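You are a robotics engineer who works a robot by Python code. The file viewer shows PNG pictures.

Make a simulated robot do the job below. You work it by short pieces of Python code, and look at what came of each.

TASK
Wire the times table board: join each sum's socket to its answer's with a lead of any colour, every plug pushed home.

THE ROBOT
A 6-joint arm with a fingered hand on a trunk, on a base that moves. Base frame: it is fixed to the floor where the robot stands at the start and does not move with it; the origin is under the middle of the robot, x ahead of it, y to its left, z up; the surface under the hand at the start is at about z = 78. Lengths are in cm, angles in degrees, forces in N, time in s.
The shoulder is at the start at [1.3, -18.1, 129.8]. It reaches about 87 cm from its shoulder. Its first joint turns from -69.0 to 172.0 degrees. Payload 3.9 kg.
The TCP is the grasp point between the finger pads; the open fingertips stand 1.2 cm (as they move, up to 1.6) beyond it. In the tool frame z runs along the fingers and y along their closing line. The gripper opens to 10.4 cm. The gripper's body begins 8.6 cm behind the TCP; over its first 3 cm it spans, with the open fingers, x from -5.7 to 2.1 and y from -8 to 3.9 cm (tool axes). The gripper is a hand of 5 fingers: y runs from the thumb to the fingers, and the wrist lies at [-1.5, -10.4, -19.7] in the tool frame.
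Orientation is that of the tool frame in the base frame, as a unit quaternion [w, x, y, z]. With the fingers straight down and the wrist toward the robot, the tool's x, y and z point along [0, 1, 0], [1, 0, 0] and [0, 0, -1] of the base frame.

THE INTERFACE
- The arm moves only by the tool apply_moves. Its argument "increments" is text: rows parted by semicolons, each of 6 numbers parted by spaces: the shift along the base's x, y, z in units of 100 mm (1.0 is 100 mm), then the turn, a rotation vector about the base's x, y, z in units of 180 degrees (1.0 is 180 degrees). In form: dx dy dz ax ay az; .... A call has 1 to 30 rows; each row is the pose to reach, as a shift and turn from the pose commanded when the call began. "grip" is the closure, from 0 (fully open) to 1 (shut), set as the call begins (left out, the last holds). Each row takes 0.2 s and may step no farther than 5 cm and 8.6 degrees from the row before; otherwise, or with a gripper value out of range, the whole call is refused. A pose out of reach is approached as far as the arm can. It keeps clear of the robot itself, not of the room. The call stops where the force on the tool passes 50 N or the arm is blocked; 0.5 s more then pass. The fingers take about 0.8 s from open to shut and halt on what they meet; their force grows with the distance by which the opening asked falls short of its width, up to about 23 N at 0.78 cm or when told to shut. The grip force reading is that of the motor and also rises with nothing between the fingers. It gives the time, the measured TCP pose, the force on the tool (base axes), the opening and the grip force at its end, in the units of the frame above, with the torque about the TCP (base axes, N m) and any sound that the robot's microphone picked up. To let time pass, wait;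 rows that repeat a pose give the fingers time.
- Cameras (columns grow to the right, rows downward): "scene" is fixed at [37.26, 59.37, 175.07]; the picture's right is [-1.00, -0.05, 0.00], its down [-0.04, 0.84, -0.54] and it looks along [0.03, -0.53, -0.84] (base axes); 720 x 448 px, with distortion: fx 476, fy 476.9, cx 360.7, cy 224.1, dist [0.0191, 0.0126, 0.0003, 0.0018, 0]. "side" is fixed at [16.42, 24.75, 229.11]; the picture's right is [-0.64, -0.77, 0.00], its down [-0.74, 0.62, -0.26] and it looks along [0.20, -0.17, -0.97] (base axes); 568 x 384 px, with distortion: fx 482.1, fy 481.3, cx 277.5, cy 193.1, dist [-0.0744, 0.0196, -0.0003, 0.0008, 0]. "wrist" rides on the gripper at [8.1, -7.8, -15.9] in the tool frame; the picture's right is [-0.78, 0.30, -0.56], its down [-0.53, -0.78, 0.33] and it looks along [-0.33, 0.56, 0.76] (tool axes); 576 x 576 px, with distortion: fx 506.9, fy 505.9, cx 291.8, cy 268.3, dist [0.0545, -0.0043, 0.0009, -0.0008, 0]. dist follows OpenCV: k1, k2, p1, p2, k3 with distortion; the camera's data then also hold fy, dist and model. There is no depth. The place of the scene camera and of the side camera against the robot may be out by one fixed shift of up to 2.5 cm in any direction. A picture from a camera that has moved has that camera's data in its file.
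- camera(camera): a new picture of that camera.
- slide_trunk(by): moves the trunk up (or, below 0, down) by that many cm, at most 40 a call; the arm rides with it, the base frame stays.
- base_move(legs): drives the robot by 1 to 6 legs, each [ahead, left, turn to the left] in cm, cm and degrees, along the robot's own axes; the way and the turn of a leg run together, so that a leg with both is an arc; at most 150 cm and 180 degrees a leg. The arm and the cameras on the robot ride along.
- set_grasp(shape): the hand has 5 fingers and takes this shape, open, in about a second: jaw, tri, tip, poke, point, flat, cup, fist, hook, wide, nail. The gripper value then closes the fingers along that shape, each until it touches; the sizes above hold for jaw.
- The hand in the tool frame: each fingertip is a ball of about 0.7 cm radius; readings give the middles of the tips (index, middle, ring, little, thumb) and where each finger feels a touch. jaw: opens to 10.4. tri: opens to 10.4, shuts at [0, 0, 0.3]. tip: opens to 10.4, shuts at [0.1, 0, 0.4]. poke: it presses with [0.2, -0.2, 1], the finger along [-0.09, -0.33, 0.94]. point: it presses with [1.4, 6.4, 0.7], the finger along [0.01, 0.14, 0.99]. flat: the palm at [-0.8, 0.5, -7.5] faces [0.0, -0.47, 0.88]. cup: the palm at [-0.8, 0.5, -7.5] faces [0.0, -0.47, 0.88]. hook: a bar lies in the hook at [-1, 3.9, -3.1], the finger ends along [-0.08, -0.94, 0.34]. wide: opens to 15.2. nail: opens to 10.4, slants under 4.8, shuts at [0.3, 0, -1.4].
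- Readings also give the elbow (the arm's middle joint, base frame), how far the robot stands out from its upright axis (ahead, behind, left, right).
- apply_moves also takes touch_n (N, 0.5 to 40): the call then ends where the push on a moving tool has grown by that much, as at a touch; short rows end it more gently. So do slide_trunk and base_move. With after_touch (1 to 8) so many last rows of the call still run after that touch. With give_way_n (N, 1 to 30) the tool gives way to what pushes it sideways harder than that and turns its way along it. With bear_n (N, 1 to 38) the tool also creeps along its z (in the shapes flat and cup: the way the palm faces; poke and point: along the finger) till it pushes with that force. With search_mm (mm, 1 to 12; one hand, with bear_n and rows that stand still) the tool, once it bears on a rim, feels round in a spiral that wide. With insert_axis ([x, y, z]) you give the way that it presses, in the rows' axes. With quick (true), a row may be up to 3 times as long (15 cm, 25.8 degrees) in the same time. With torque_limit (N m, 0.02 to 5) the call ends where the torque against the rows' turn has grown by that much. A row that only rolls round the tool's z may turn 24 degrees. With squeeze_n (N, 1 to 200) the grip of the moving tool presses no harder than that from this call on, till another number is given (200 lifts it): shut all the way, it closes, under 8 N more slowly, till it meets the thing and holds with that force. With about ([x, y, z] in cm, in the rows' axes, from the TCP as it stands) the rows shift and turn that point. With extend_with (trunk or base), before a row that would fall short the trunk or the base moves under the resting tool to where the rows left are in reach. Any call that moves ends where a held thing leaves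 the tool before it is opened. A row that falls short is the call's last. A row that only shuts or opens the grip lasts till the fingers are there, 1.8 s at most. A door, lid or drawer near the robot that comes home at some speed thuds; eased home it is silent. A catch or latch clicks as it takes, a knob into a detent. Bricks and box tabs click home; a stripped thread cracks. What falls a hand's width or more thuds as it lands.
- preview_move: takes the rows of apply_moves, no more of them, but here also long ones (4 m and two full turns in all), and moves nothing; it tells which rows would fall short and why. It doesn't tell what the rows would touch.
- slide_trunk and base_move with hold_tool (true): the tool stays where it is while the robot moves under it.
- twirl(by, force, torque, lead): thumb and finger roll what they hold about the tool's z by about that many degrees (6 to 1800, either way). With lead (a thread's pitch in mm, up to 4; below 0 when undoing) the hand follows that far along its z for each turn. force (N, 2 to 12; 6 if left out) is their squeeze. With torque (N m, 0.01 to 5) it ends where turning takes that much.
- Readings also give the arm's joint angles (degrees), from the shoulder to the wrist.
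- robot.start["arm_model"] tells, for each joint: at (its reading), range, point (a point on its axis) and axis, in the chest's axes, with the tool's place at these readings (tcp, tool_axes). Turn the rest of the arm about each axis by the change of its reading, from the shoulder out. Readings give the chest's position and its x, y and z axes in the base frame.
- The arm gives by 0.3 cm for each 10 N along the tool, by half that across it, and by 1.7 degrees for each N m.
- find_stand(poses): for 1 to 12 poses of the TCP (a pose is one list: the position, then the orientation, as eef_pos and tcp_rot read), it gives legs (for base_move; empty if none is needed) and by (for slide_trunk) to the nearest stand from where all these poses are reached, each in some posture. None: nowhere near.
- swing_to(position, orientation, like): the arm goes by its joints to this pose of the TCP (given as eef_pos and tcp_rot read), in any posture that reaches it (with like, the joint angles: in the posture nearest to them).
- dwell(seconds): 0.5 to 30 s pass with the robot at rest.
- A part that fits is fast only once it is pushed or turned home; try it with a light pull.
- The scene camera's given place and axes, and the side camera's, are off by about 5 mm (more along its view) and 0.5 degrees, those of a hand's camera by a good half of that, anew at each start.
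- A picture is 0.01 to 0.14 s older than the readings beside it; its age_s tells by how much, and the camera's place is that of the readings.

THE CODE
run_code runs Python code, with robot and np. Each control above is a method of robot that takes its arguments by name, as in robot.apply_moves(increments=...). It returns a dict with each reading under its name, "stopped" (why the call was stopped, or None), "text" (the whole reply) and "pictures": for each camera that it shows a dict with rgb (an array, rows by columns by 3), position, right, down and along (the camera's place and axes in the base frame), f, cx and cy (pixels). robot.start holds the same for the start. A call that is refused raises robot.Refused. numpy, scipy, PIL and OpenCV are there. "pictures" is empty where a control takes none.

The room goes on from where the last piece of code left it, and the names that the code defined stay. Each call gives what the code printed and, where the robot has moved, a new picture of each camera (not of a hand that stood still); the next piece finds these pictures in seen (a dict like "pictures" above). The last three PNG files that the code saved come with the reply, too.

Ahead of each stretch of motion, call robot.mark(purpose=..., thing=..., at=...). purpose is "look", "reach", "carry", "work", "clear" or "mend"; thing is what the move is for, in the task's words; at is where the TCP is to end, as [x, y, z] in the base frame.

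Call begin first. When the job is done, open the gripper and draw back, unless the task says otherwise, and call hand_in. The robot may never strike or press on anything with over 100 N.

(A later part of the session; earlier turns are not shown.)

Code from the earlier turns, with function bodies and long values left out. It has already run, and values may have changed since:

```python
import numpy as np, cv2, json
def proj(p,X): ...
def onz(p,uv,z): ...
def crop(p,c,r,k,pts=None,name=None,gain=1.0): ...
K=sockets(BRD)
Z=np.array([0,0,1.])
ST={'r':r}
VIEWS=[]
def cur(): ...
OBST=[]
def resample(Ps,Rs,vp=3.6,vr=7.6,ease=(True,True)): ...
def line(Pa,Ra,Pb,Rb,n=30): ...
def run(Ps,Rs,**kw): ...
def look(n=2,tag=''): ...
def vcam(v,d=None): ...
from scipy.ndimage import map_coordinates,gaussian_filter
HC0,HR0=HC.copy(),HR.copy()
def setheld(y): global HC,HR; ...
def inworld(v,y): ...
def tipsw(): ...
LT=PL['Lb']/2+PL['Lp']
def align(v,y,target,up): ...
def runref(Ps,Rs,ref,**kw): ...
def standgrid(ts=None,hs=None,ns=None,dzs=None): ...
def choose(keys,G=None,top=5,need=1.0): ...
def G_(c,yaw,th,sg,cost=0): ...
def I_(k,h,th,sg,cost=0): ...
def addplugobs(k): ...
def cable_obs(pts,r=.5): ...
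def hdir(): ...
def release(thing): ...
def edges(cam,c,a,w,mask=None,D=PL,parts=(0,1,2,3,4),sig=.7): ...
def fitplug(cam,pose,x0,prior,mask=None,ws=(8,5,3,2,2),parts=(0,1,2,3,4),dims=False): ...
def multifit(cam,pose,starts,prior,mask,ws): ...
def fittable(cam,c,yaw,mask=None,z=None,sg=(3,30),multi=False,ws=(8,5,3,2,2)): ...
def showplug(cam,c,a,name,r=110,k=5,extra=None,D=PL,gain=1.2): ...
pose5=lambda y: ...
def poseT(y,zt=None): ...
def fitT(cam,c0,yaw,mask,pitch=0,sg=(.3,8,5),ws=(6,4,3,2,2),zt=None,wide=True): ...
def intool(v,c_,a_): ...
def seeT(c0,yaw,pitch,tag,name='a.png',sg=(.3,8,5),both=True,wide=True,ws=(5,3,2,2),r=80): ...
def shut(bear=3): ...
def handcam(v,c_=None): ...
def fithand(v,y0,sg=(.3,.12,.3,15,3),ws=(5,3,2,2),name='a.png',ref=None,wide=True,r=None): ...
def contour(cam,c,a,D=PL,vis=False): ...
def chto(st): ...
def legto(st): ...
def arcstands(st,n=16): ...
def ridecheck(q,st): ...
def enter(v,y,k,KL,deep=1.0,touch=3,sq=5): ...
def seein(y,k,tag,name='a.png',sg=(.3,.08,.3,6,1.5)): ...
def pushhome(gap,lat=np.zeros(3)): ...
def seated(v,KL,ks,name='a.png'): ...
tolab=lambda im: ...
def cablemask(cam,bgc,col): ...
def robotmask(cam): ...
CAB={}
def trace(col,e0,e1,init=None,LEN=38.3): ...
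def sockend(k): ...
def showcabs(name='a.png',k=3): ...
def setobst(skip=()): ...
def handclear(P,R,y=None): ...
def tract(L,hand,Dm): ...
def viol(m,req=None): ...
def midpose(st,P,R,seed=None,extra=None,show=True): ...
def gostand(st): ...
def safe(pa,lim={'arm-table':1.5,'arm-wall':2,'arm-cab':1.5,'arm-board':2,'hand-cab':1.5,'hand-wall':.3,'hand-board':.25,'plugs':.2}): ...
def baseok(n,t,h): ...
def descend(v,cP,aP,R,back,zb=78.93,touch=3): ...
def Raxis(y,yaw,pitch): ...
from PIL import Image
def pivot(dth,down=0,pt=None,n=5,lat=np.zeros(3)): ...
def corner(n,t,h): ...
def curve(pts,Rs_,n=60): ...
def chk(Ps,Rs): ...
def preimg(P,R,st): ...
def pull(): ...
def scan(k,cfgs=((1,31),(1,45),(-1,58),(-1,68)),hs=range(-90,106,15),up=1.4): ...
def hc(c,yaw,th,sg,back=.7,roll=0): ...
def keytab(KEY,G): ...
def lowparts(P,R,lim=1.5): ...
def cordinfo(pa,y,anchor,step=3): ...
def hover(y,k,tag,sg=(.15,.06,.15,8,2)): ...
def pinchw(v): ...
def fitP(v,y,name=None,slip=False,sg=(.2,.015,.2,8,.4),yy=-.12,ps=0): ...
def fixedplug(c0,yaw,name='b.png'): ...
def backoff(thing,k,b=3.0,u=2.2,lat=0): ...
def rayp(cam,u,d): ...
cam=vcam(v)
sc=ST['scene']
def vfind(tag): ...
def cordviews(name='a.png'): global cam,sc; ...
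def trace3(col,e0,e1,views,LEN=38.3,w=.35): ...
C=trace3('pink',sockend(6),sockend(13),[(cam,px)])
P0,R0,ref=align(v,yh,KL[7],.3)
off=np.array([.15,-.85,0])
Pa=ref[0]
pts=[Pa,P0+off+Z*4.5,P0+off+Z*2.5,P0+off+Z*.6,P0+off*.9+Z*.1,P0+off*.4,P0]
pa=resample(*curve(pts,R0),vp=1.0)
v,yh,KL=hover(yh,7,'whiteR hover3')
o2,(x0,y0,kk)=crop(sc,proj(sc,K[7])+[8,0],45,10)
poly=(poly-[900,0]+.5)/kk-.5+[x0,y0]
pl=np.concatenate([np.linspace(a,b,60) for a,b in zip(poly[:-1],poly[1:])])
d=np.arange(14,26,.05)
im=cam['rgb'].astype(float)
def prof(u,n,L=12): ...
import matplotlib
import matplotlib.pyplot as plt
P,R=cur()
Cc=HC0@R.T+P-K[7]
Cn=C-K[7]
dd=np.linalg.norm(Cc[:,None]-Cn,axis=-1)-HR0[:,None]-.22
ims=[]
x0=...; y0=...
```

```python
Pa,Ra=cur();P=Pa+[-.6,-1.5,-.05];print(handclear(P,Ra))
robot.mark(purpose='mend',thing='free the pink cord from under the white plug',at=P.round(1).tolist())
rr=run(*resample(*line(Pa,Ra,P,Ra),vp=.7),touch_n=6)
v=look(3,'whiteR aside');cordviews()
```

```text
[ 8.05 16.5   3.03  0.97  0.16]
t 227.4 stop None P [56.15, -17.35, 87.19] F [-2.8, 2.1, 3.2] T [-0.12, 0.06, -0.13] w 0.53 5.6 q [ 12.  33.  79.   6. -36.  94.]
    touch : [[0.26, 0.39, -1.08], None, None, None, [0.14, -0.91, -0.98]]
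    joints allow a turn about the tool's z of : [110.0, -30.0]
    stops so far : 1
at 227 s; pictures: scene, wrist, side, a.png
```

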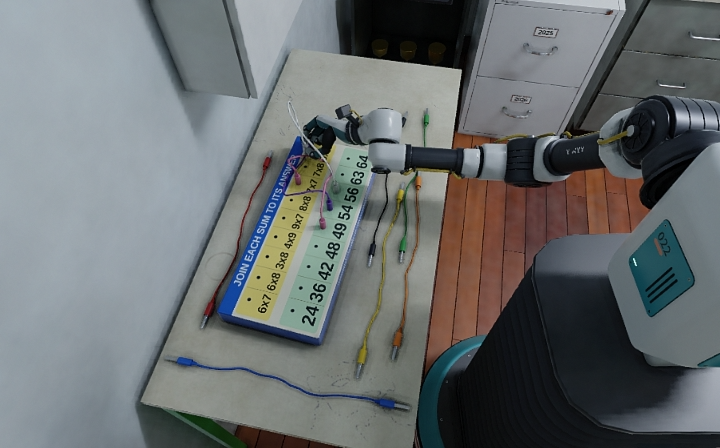

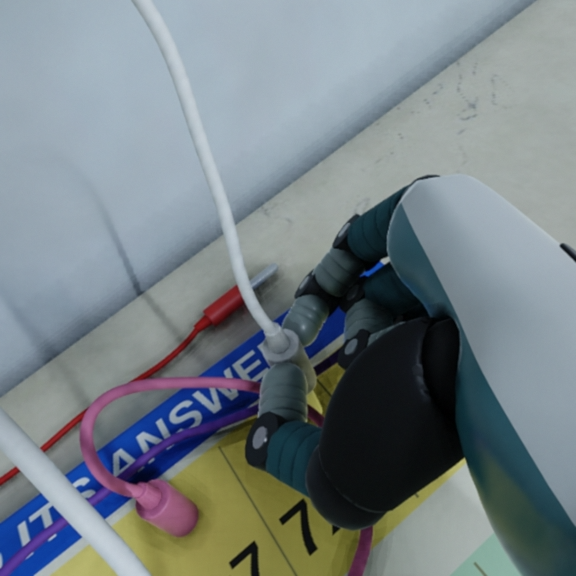

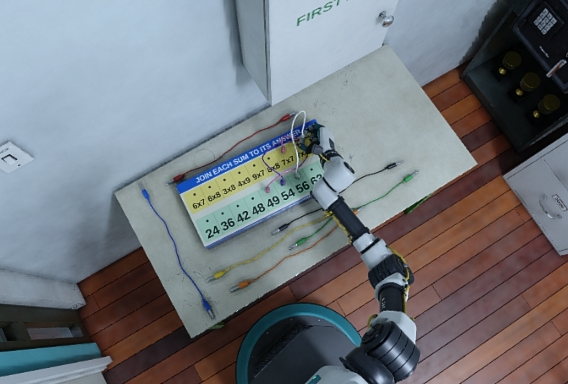

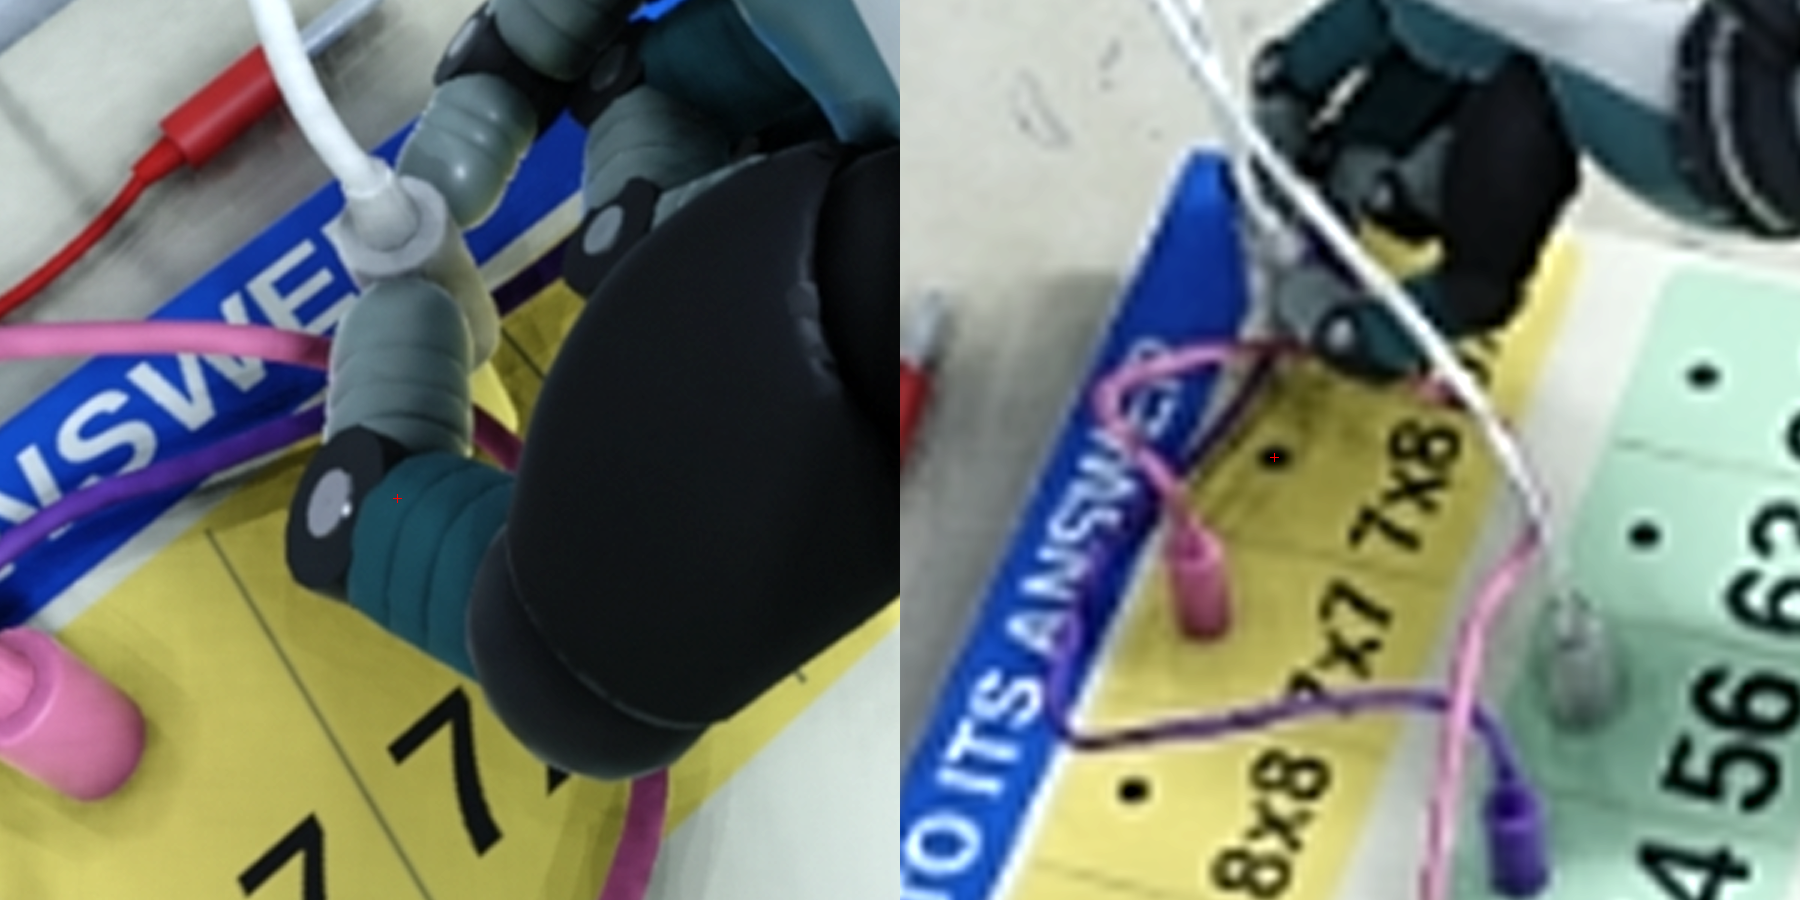

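```python
def tricord(wpx,spx):
    poly=np.array(spx,float);o2,(x0,y0,kk)=crop(sc,proj(sc,K[7])+[8,0],45,10)
    poly=(poly-[900,0]+.5)/kk-.5+[x0,y0];pl=np.concatenate([np.linspace(a,b,60) for a,b in zip(poly[:-1],poly[1:])]);d=np.arange(14,27,.05)
    for u in np.array(wpx):
        u=(u+.5)/3-.5+[150,270];X=rayp(cam,u,d);e=np.linalg.norm(proj(sc,X)[:,None]-pl,axis=-1).min(1);j=e.argmin()
        print(u.round(),(X[j]-K[7]).round(2),'d %.1f e %.2f'%(d[j],e[j]),'1px range',(X[e<1][[0,-1]]-K[7]).round(1).tolist() if (e<1).any() else None)
tricord([(20,341),(150,338),(250,341),(320,350),(480,422),(500,440),(515,455),(650,790)],[(1105,400),(1135,372),(1180,358),(1240,349),(1300,348),(1420,385),(1470,410),(1510,460)])
print('purple');tricord([(20,543),(120,490),(220,455),(315,420),(510,295),(550,268)],[(1150,520),(1190,470),(1240,412),(1275,360),(1330,290)])
cw,aw=inworld(v,yh);print('plug',cw-K[7],'bottom',cw+aw*1.35-K[7],'tips',(tipsw()-K[7]).round(1).tolist());print(ST['r']['fingertips'],ST['r']['touch'])
```

```text
[156. 383.] [2.6  2.06 5.43] d 19.8 e 0.07 1px range [[2.0, 2.1, 6.1], [3.5, 2.0, 4.3]]
[200. 382.] [1.65 1.   4.83] d 19.7 e 0.00 1px range [[1.3, 1.0, 5.3], [2.1, 0.9, 4.2]]
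[233. 383.] [1.02 0.16 4.08] d 20.1 e 0.04 1px range [[0.7, 0.2, 4.6], [1.4, 0.1, 3.5]]
[256. 386.] [ 0.43 -0.37  3.62] d 20.2 e 0.01 1px range [[0.2, -0.3, 4.1], [0.7, -0.5, 3.1]]
[310. 410.] [-1.44 -1.08  2.59] d 20.4 e 0.04 1px range [[-1.6, -1.0, 3.0], [-1.3, -1.2, 2.2]]
[316. 416.] [-1.74 -1.08  2.46] d 20.4 e 0.09 1px range [[-1.9, -1.0, 2.9], [-1.6, -1.2, 2.1]]
[321. 421.] [-2.   -1.06  2.4 ] d 20.3 e 0.10 1px range [[-2.2, -1.0, 2.8], [-1.8, -1.1, 2.0]]
[366. 533.] [-5.54  0.89  2.25] d 19.1 e 0.03 1px range [[-5.7, 0.9, 2.7], [-5.4, 0.8, 1.8]]
purple
[156. 451.] [-1.97  3.32  9.22] d 14.0 e 0.72 1px range [[-2.0, 3.3, 9.2], [-0.8, 3.4, 7.4]]
[190. 433.] [-2.22  2.49  9.02] d 14.0 e 0.84 1px range [[-2.2, 2.5, 9.0], [-1.1, 2.5, 7.3]]
[223. 421.] [-2.3  1.7  8.3] d 14.6 e 0.38 1px range [[-2.5, 1.7, 8.6], [3.3, 1.1, -1.1]]
[255. 410.] [-1.83  0.71  6.57] d 16.4 e 0.00 1px range [[-2.3, 0.8, 7.5], [3.3, -0.4, -2.6]]
[320. 368.] [-1.28 -2.3   3.93] d 19.5 e 1.37 1px range None
[333. 359.] [-1.02 -3.17  3.04] d 20.6 e 1.81 1px range None
plug [-0.67 -1.59  4.74] bottom [-0.68 -1.61  3.39] tips [[-0.0, -2.6, 5.1], [-4.6, -3.2, 7.2], [-5.9, -3.6, 6.2], [-7.0, -4.2, 5.7], [-1.3, -0.5, 5.2]]
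[[0.33, 0.9, -1.18], [-0.83, -0.39, -5.94], [-2.47, -0.59, -6.34], [-3.71, -0.57, -6.96], [0.21, -1.51, -1.43]] [[0.26, 0.39, -1.08], None, None, None, [0.14, -0.91, -0.98]]
at 227 s; pictures: none, as the robot has not moved
```

```python
Pa,Ra=cur();off=np.array([-2.3,2.1,0])
pts=[Pa,Pa+[0,.3,2.2],Pa+[-.1,.6,4.8],Pa+[-.5,1.6,6.3],P0+off+Z*6.2]
pa=resample(*curve(pts,R0),vp=1.5);chk(*pa)
robot.mark(purpose='mend',thing='take the white plug over the pink cord',at=pts[-1].round(1).tolist())
rr=run(*pa)
v=look(3,'whiteR above inside');yh=fithand(v,yh,sg=(.15,.06,.15,5,2),name='b.png');cordviews()
trace('pink',sockend(6),sockend(13));print((CAB['pink'][2:30:2]-K[7]).round(1).tolist())
trace('purple',sockend(8),sockend(14));print((CAB['purple'][::3]-K[7]).round(1).tolist())
```

```text
arm-table 13.5, arm-wall 29.5, arm-cab 17.0, arm-board 9.0, hand-table 6.0, hand-wall 16.6, hand-cab 12.0, hand-board 1.0, self 8.0, plugs 0.9, joint 48.5, -j6 36.1, elbow 79.4, det 17.9
hand [ 8.35 16.62  3.33  1.19 -0.04] q end [  7.  36.  96.   6. -48. 100.]
t 229.6 stop None P [54.53, -13.99, 93.12] F [0.6, 0.8, -0.2] T [0.05, -0.03, 0.0] w 0.53 5.4 q [  8.  36.  96.   6. -48. 100.]
    touch : [[0.33, 0.32, -1.11], None, None, None, [0.27, -0.9, -1.02]]
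    joints allow a turn about the tool's z of : [120.0, -40.0]
    stops so far : 1
in hand [  0.16  -0.37  -1.08 141.43   0.34] (39, 0.52, 22.2) tip [-3.24 -0.35  1.63] pinch [ 0.27 -0.3  -1.3 ]
pink cost 34 top [49.8 -3.7 90.2]
[[1.5, 5.0, 4.3], [2.1, 4.7, 5.5], [2.7, 4.0, 6.2], [2.9, 3.0, 6.2], [2.3, 1.7, 5.6], [1.3, 0.4, 4.6], [-0.2, -0.5, 3.7], [-1.8, -0.8, 3.0], [-3.5, -0.3, 2.9], [-5.0, 0.7, 3.0], [-6.1, 2.0, 3.4], [-6.8, 3.4, 3.9], [-7.0, 4.9, 4.6], [-7.0, 6.5, 5.3]]
purple cost 32 top [52.5 -2.8 91.1]
[[-1.1, -5.1, 2.7], [-0.6, -4.1, 4.3], [0.6, -1.9, 4.3], [1.9, 0.2, 3.3], [3.1, 1.9, 2.1], [4.0, 3.6, 1.7], [4.4, 5.4, 2.8], [4.3, 7.5, 4.5], [3.7, 9.8, 5.6], [2.6, 11.9, 6.2], [0.7, 13.2, 6.8], [-1.8, 13.4, 7.7], [-4.2, 13.0, 8.0], [-5.9, 12.5, 6.8], [-6.9, 12.3, 4.5]]
at 230 s; pictures: scene, wrist, side, b.png, a.png
```

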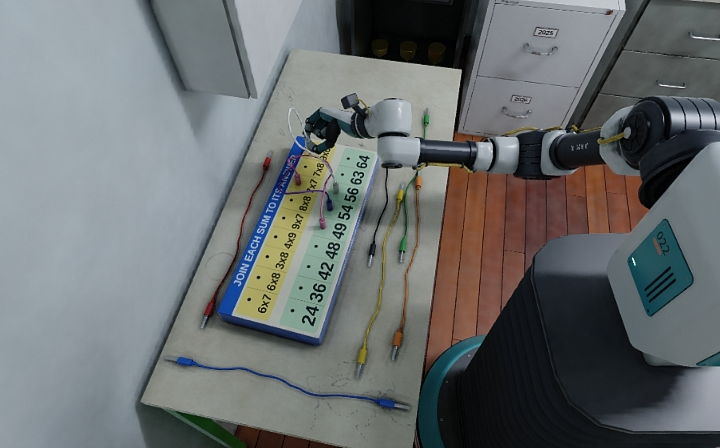

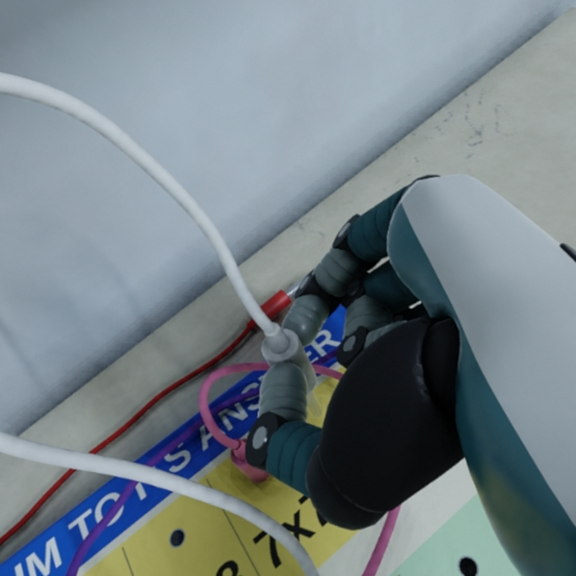

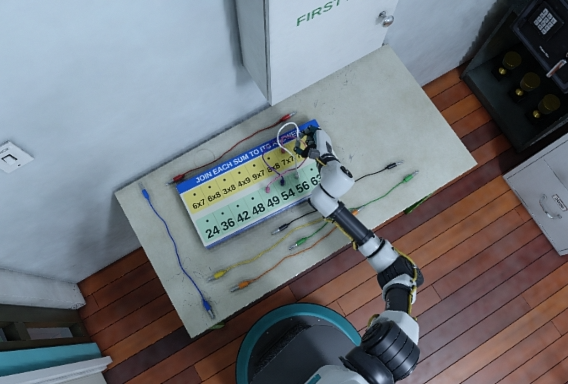

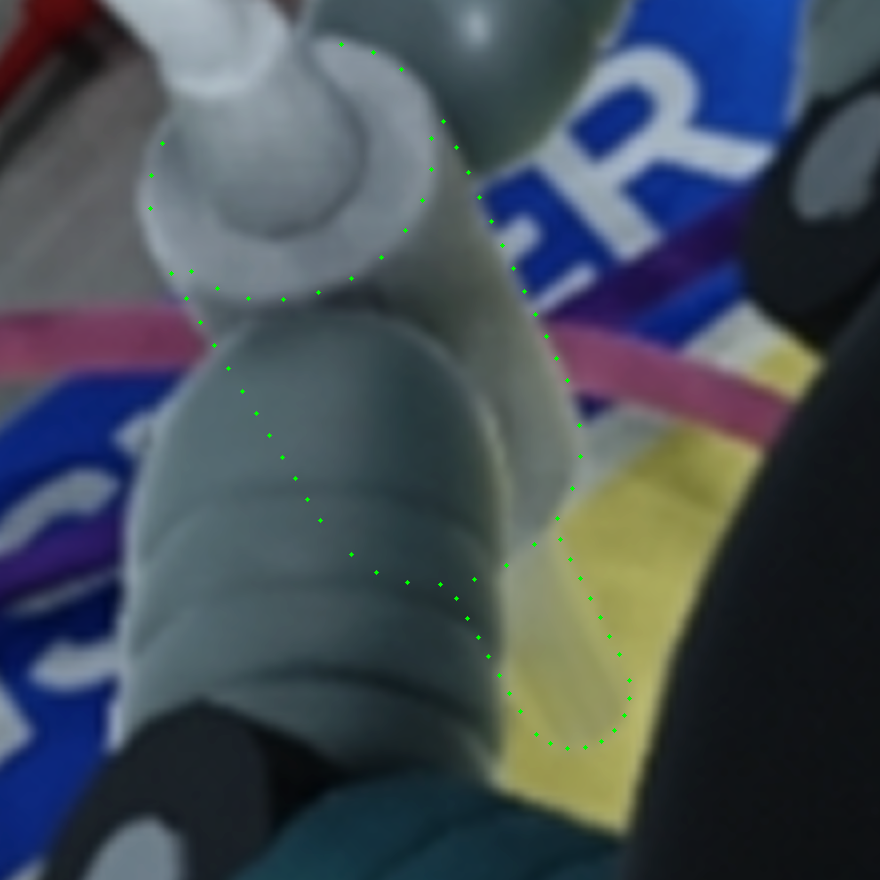

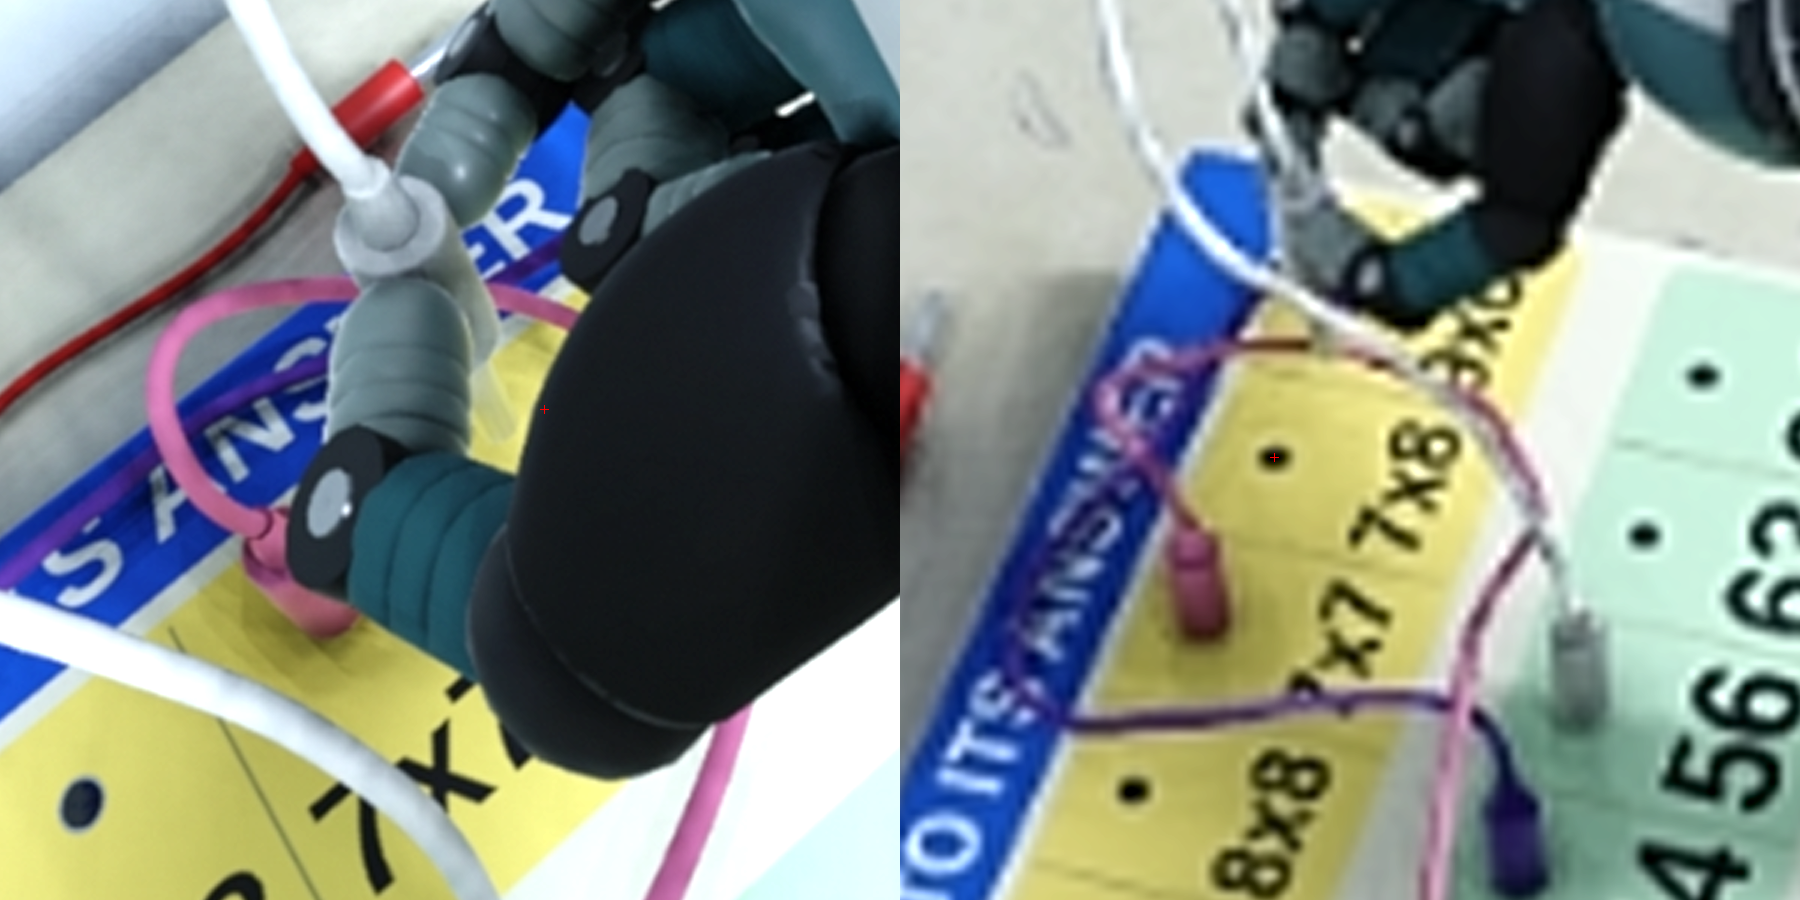

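```python
P0,R0,ref=align(v,yh,KL[7],0);Pa=ref[0]
pts=[Pa,P0+[-2.0,1.9,3.8],P0+[-1.3,1.3,2.0],P0+[0,0,1.6],P0+[1.2,-1.6,1.6]]
a=resample(*curve(pts,R0),vp=1.0);b=resample(*curve([pts[-1],P0+[.3,-.4,1.4],P0+Z*.9],R0),vp=.8)
pa=(np.r_[a[0],b[0]],np.r_[a[1],b[1]]);chk(*pa)
robot.mark(purpose='work',thing='push the pink cord off the 7x8 socket',at=(P0+Z*.9).round(1).tolist())
rr=runref(*pa,ref)
v,yh,KL=hover(yh,7,'whiteR hover4');cordviews()
```

```text
arm-table 12.9, arm-wall 27.8, arm-cab 17.4, arm-board 8.6, hand-table 5.9, hand-wall 14.8, hand-cab 12.3, hand-board 0.9, self 7.5, plugs 0.1, joint 49.5, -j6 35.1, elbow 75.7, det 17.5
hand [ 8.16 14.82  3.14  0.77 -0.8 ] q end [ 12.  31.  79.   5. -36.  95.]
t 233.2 stop None P [56.84, -15.93, 87.71] F [-0.9, 0.1, 0.3] T [0.01, 0.03, 0.01] w 0.53 4.7 q [ 12.  31.  80.   4. -37.  95.]
    touch : [[0.37, 0.41, -1.14], None, None, None, [0.19, -0.91, -1.01]]
    joints allow a turn about the tool's z of : [110.0, -30.0]
    stops so far : 1
in hand [  0.18  -0.38  -1.1  142.     1.04] (38, 0.33, 23.8) tip [-3.24 -0.3   1.58] pinch [ 0.27 -0.3  -1.3 ]
socket px off {}
tip-socket [-0.01  0.02  1.04] [-0.   -0.01 -1.  ]
at 233 s; pictures: scene, wrist, side, b.png, a.png
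```

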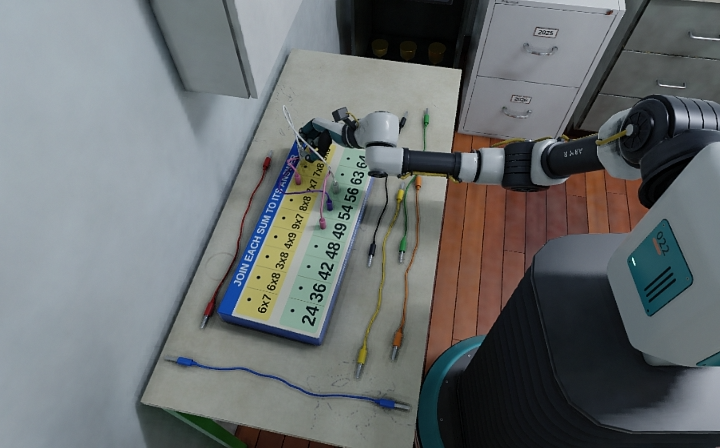

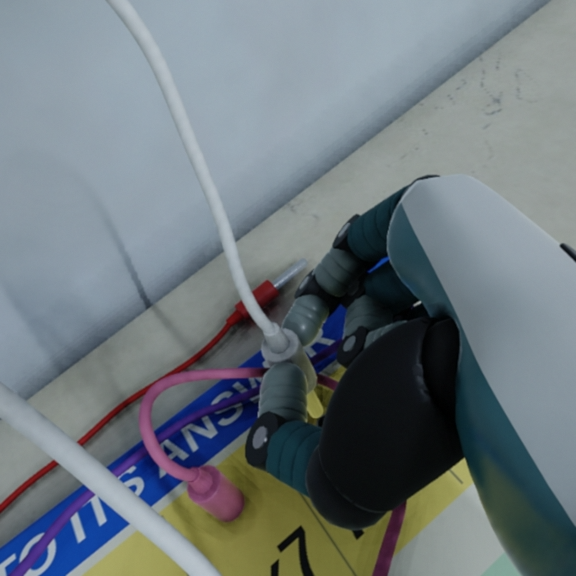

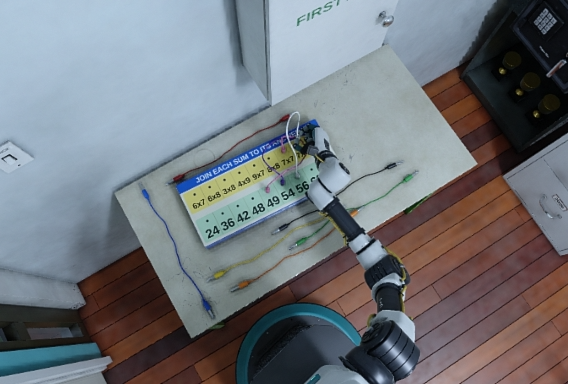

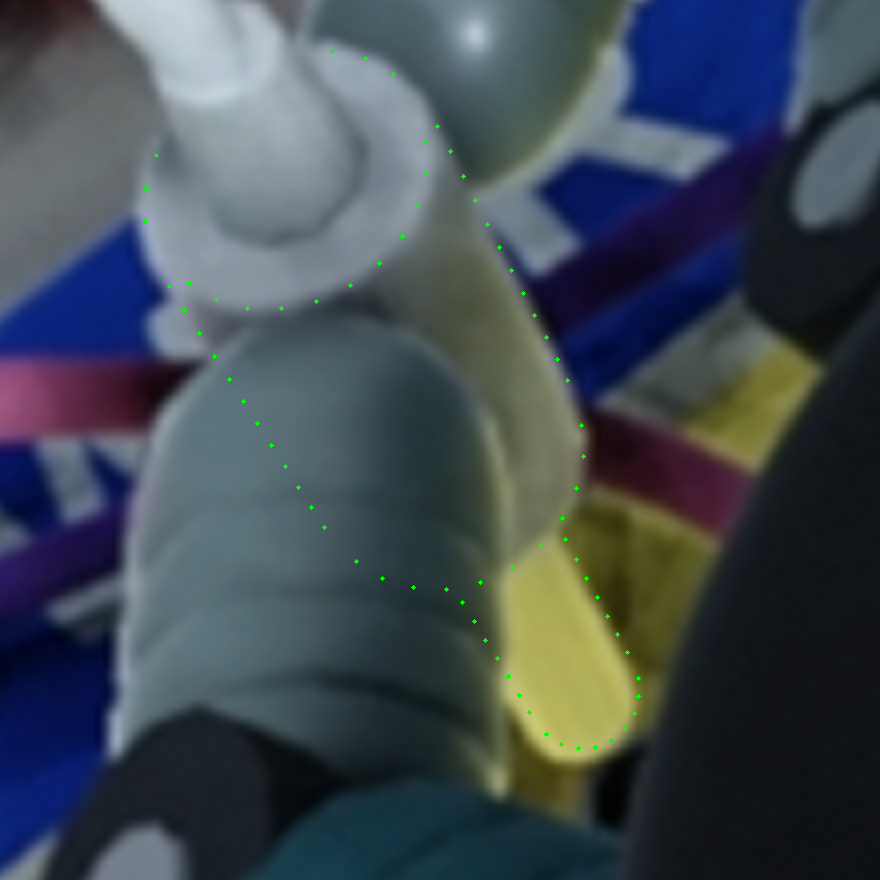

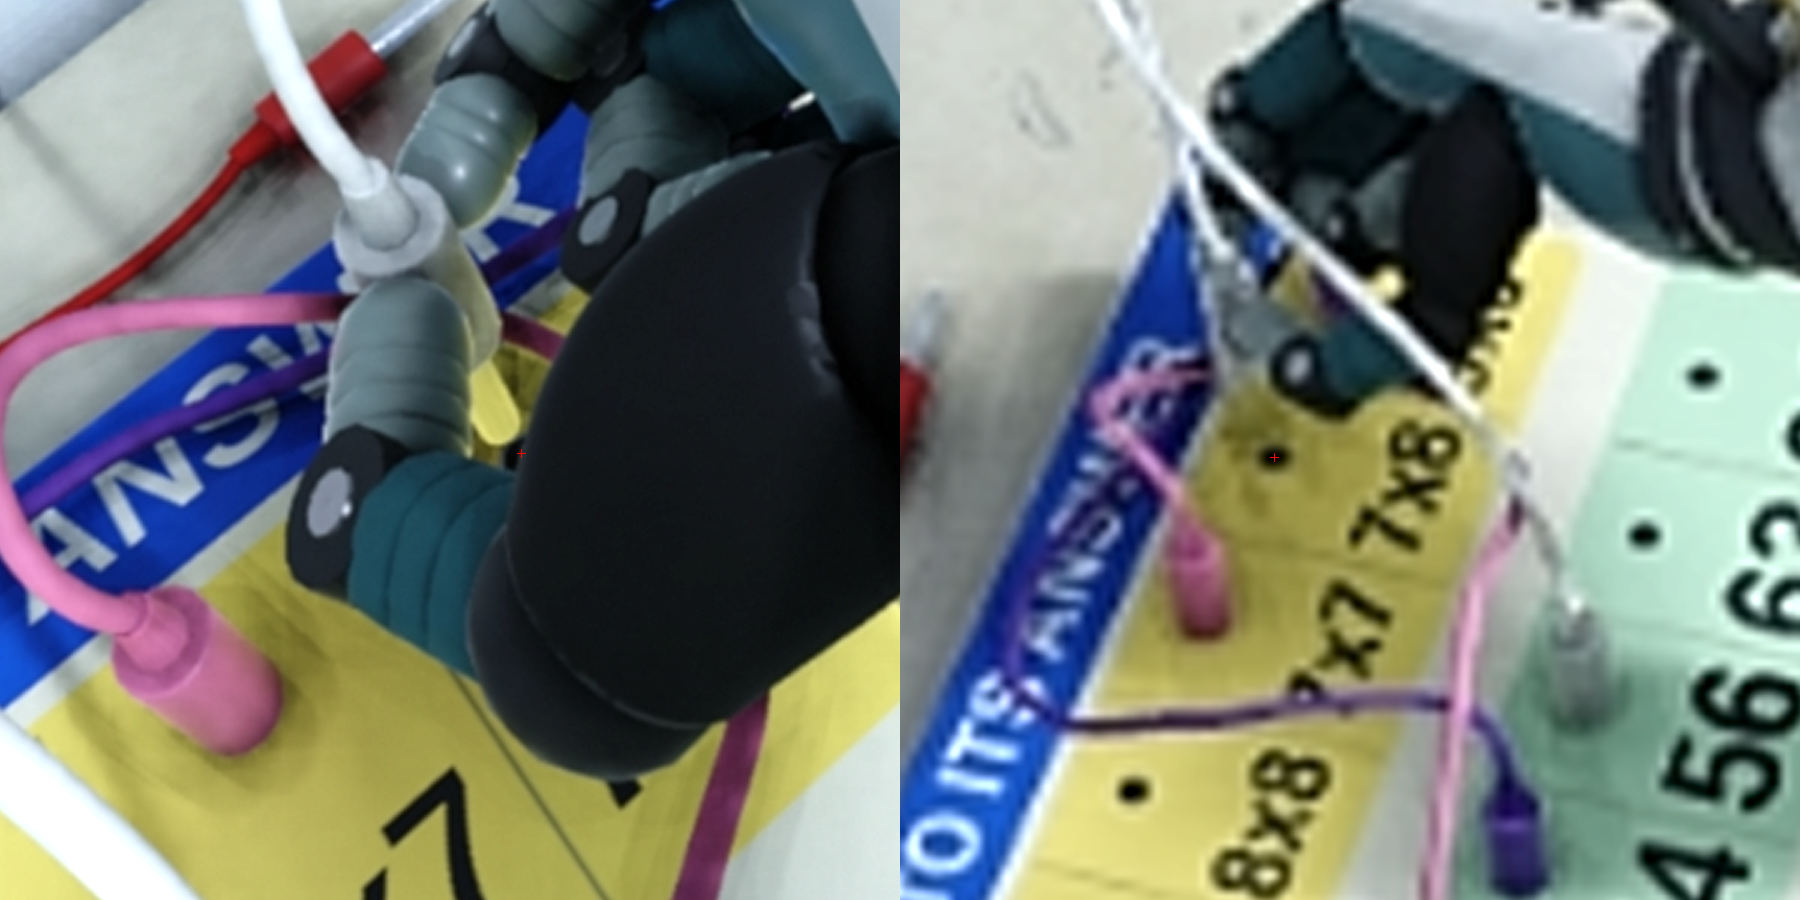

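```python
for u in np.array([(330,305),(505,325),(555,347)]):
    u=(u+.5)/3-.5+[150,270];print([(onz(cam,u,83.12+h)-K[7]).round(2).tolist() for h in(3,3.7,4.4,5)])
rr=enter(v,yh,7,KL,deep=1.1,touch=3.5)
y3=seein(yh,7,'whiteR in',name='b.png');cordviews()
```

```text
[[2.28, 0.54, 3.0], [1.84, 0.67, 3.7], [1.39, 0.79, 4.4], [1.01, 0.9, 5.0]]
[[0.0, -0.68, 3.0], [-0.36, -0.5, 3.7], [-0.72, -0.33, 4.4], [-1.02, -0.18, 5.0]]
[[-0.76, -0.82, 3.0], [-1.09, -0.64, 3.7], [-1.42, -0.46, 4.4], [-1.7, -0.31, 5.0]]
t 234.8 stop stopped in row 5: the force on the tool changed by as much as was asked; the commanded pose now lies on the row's line, as far along as the tool got P [56.78, -15.89, 86.89] F [0.4, 1.2, 2.5] T [-0.09, 0.02, -0.04] w 0.53 4.7 q [ 12.  30.  79.   4. -35.  95.]
    touch : [[0.31, 0.4, -1.1], None, None, None, [0.2, -0.87, -1.08]]
    joints allow a turn about the tool's z of : [110.0, -30.0]
    stops so far : 1
    stopped in row 5 : the force on the tool changed by as much as was asked; the commanded pose now lies on the row's line, as far along as the tool got
below touch pose [-0.03 -0.01 -0.25]
in hand [  0.23  -0.41  -1.18 142.06   1.04] (39, 0.28, 26.1) tip [-3.2  -0.33  1.5 ] pinch [ 0.27 -0.3  -1.3 ]
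tip-socket [-0.1   0.11  0.35] axis [-0.   -0.01 -1.  ] gap under body 3.35 n 0
at 235 s; pictures: scene, wrist, side, b.png, a.png
```

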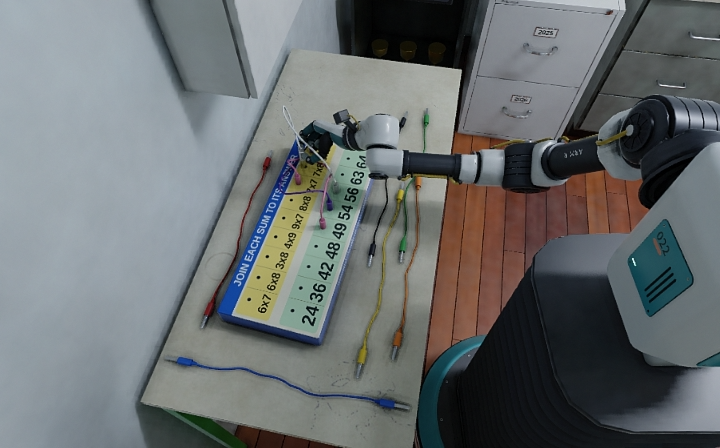

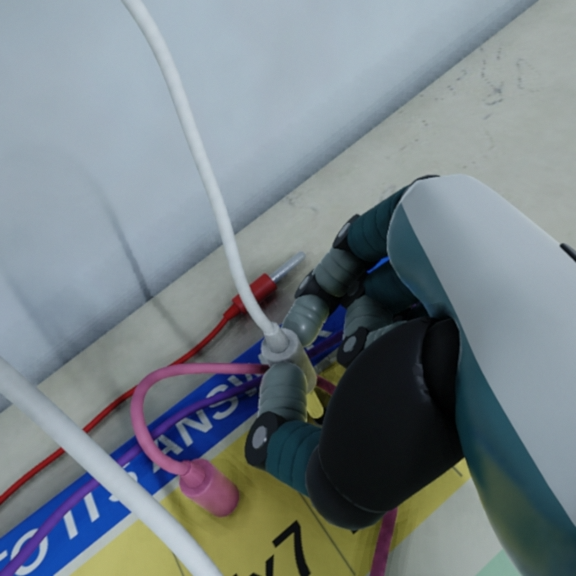

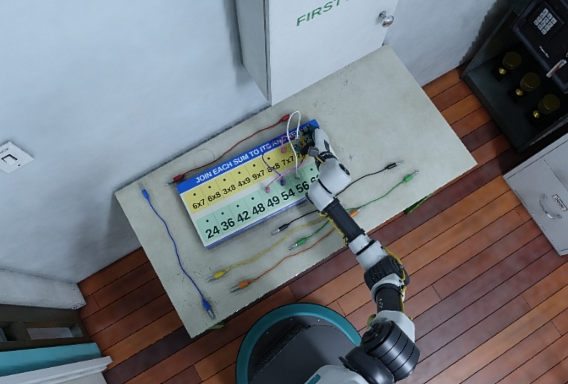

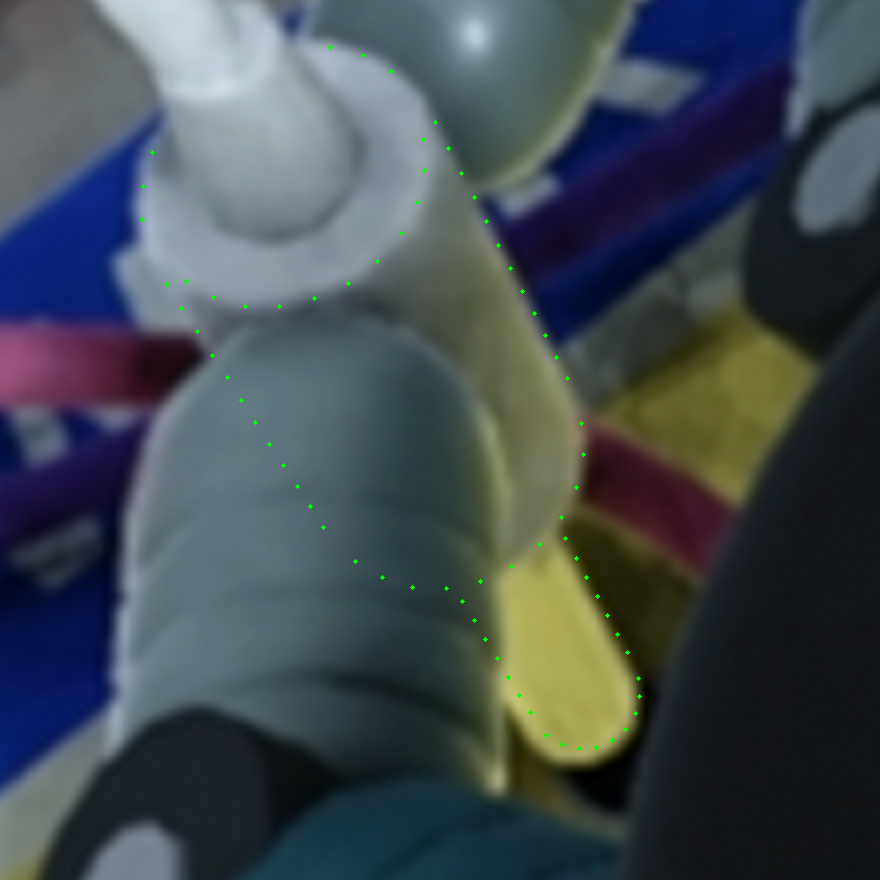

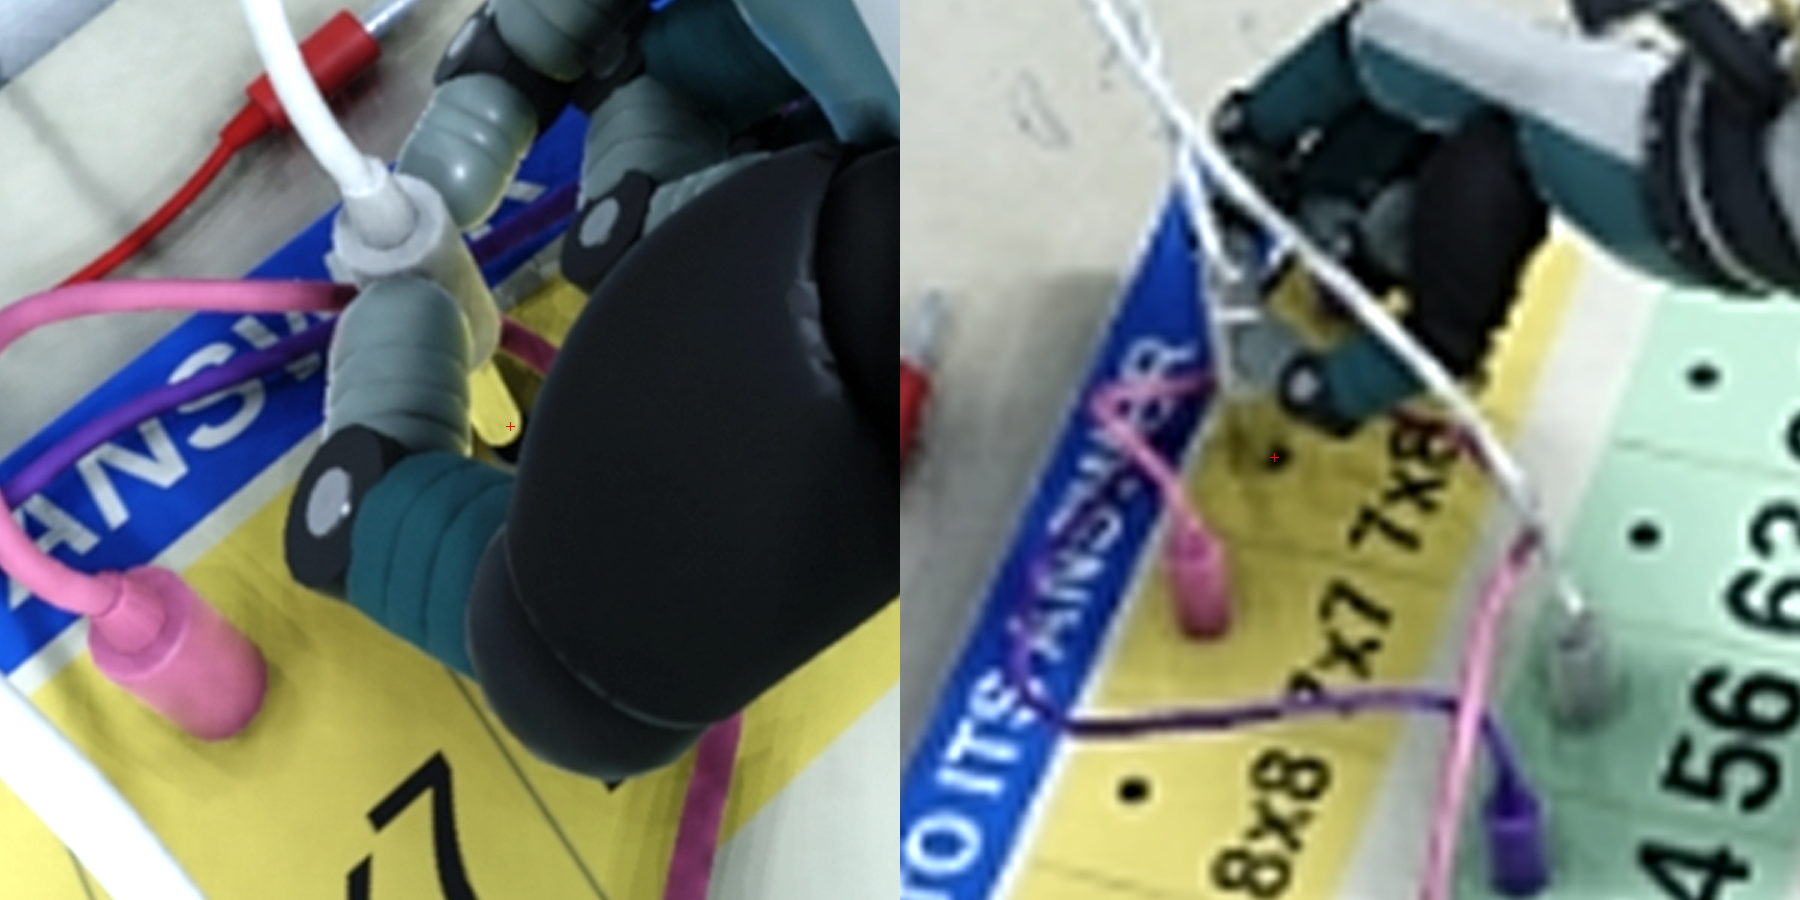

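```python
v=VIEWS[-1];cam=vcam(v);y3=fithand(v,[.2,-.33,-1.0,141.5,0],sg=(.2,.03,.2,5,2),name=None)
cw,aw=inworld(v,y3);print('tip',cw+aw*LT-K[7],aw)
an=np.linspace(0,2*np.pi,24,endpoint=False);ring=K[7]+.36*np.c_[np.cos(an),np.sin(an),0*an]
o,(x0,y0,kk)=crop(cam,proj(cam,K[7])+[-4,-8],30,14,gain=2.0)
for u in proj(cam,ring):cv2.circle(o,(int((u[0]-x0+.5)*kk),int((u[1]-y0+.5)*kk)),2,(255,0,0),-1)
X,_,_=contour(cam,cw,aw)
for u in proj(cam,X):cv2.circle(o,(int((u[0]-x0+.5)*kk),int((u[1]-y0+.5)*kk)),2,(0,255,0),-1)
Image.fromarray(o).save('a.png')
setobst(skip=('white','pink'))
for dth,dn in((0,0),(0,.5),(0,.9),(10,.9),(20,1.1),(28,1.5),(28,2.5),(28,3.7),(34,3.7)):
    Ps,Rs=pivot(dth+1e-3,dn);Cc=HC0@Rs[-1].T+Ps[-1];oc=np.array([o_[0] for o_ in OBST if o_[1]>0]);orr=np.array([o_[1] for o_ in OBST if o_[1]>0]);D=np.linalg.norm(Cc[:,None]-oc,axis=-1)-HR0[:,None]-orr
    i,j=np.unravel_index(D.argmin(),D.shape);print(dth,dn,handclear(Ps[-1],Rs[-1])[2:],i,(Cc[i]-K[7]).round(1),(oc[j]-K[7]).round(1))
```

```text
in hand [  0.15  -0.34  -1.04 142.17   0.63] (39, 0.27, 25.2) tip [-3.28 -0.29  1.63] pinch [ 0.27 -0.3  -1.3 ]
tip [-0.04  0.09  0.2 ] [-0.01  0.   -1.  ]
0 0 [ 2.41  0.78 -0.32] 18 [-2.4 -3.6  3.8] [-1.1 -5.1  3.2]
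0 0.5 [ 1.91  0.45 -0.47] 16 [-0.7 -4.   4.5] [-1.1 -5.1  3.2]
0 0.9 [ 1.51  0.17 -0.47] 16 [-0.7 -4.   4.1] [-1.1 -5.1  3.2]
10 0.9 [ 2.49  0.51 -0.51] 16 [-0.6 -4.   4.5] [-1.1 -5.1  3.2]
20 1.1 [ 3.08  0.74 -0.58] 16 [-0.4 -3.9  4.7] [-1.1 -5.1  3.2]
28 1.5 [ 2.71  0.77 -0.71] 16 [-0.3 -3.8  4.6] [-1.1 -5.1  3.2]
28 2.5 [ 1.71  0.28 -0.15] 16 [-0.3 -3.8  3.6] [-1.1 -5.1  3.2]
28 3.7 [ 0.51 -0.13 -0.14] 16 [-0.3 -3.8  2.4] [-1.1 -5.1  2.2]
34 3.7 [ 0.54  0.05 -0.33] 16 [-0.1 -3.8  2.6] [-1.1 -5.1  2.2]
at 235 s; pictures: a.png
```

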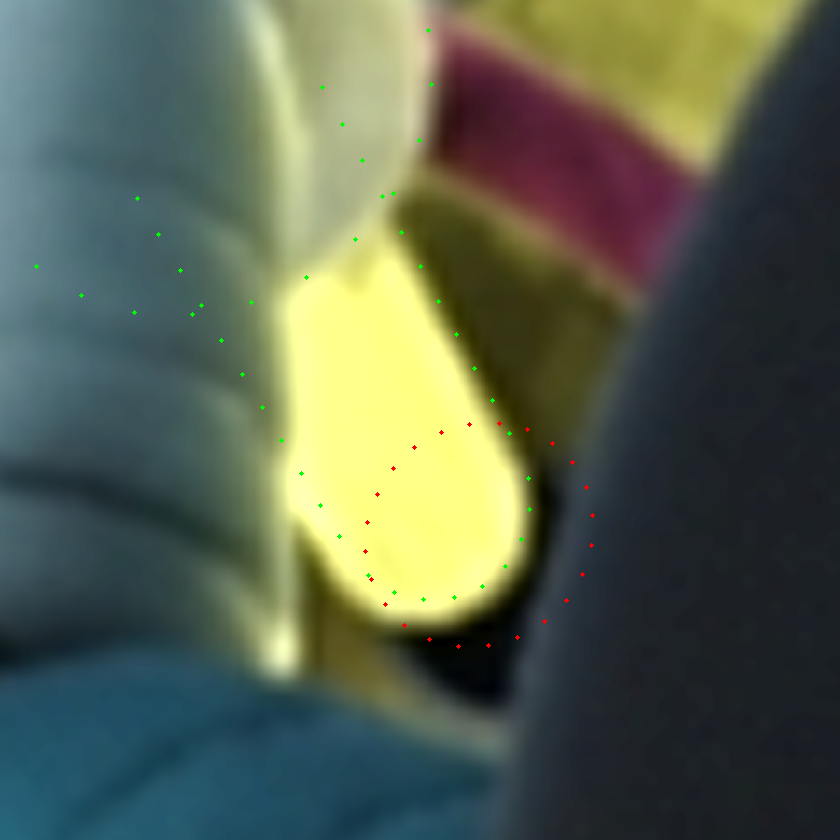

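```python
yh=y3;setheld(yh);P0,R0,ref=align(v,yh,KL[7],0);Pa=ref[0]
T=lambda *a:P0+np.array(a,float)
segs=[[Pa,T(-.3,.3,2.5),T(-.6,0,4.8),T(-1.1,-1.4,5.0),T(-1.2,-2.1,3.6),T(-.5,-2.6,2.9),T(1.2,-3.9,2.9),T(2.8,-5.3,2.9)],
      [T(2.8,-5.3,2.9),T(.8,-3.8,2.9),T(-.8,-2.2,2.3),T(-.8,-.5,2.2),T(-.5,3.6,2.3)],[T(-.5,3.6,2.3),T(-.2,1,2.3),T(0,0,2.3)]]
pp=[resample(*curve(s_,R0),vp=1.3) for s_ in segs];pa=(np.concatenate([p[0] for p in pp]),np.concatenate([p[1] for p in pp]));chk(*pa);print(len(pa[0]))
robot.mark(purpose='mend',thing='push the purple and pink cords clear of the 7x8 socket',at=T(0,0,2.3).round(1).tolist())
rr=runref(*pp[0],ref)
v=look(2,'purple pushed');cordviews('b.png')
rr=runref(np.r_[pp[1][0],pp[2][0]],np.r_[pp[1][1],pp[2][1]],(pp[0][0][-1],R0))
v=look(3,'whiteR hover5');yh=fithand(v,yh,sg=(.2,.03,.2,6,2),name=None);cordviews()
```

```text
arm-table 12.8, arm-wall 25.8, arm-cab 15.1, arm-board 8.2, hand-table 5.6, hand-wall 12.7, hand-cab 10.1, hand-board 0.6, self 6.8, plugs 0.9, joint 51.5, -j6 33.0, elbow 68.6, det 16.9
hand [ 7.85 12.72  2.83  1.15 -0.02] q end [ 12.  32.  82.   6. -37.  96.]
30
t 237.8 stop None P [59.79, -21.34, 89.61] F [-0.4, -0.1, 0.8] T [-0.02, 0.01, 0.0] w 0.53 4.9 q [ 22.  35.  69.  16. -34.  84.]
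    touch : [[0.44, 0.45, -1.07], None, None, None, [0.19, -0.91, -1.0]]
    joints allow a turn about the tool's z of : [80.0, -20.0]
    stops so far : 1
t 241.5 stop None P [56.98, -15.99, 88.96] F [-0.2, 0.4, 0.2] T [0.04, 0.07, -0.01] w 0.53 4.9 q [ 12.  32.  82.   6. -38.  95.]
    touch : [[0.32, 0.41, -0.99], None, None, None, [0.18, -0.88, -0.96]]
    joints allow a turn about the tool's z of : [120.0, -30.0]
    stops so far : 1
in hand [  0.14  -0.34  -0.99 143.45   0.66] (39, 0.45, 22.5) tip [-3.35 -0.29  1.6 ] pinch [ 0.27 -0.3  -1.3 ]
at 242 s; pictures: scene, wrist, side, b.png, a.png
```

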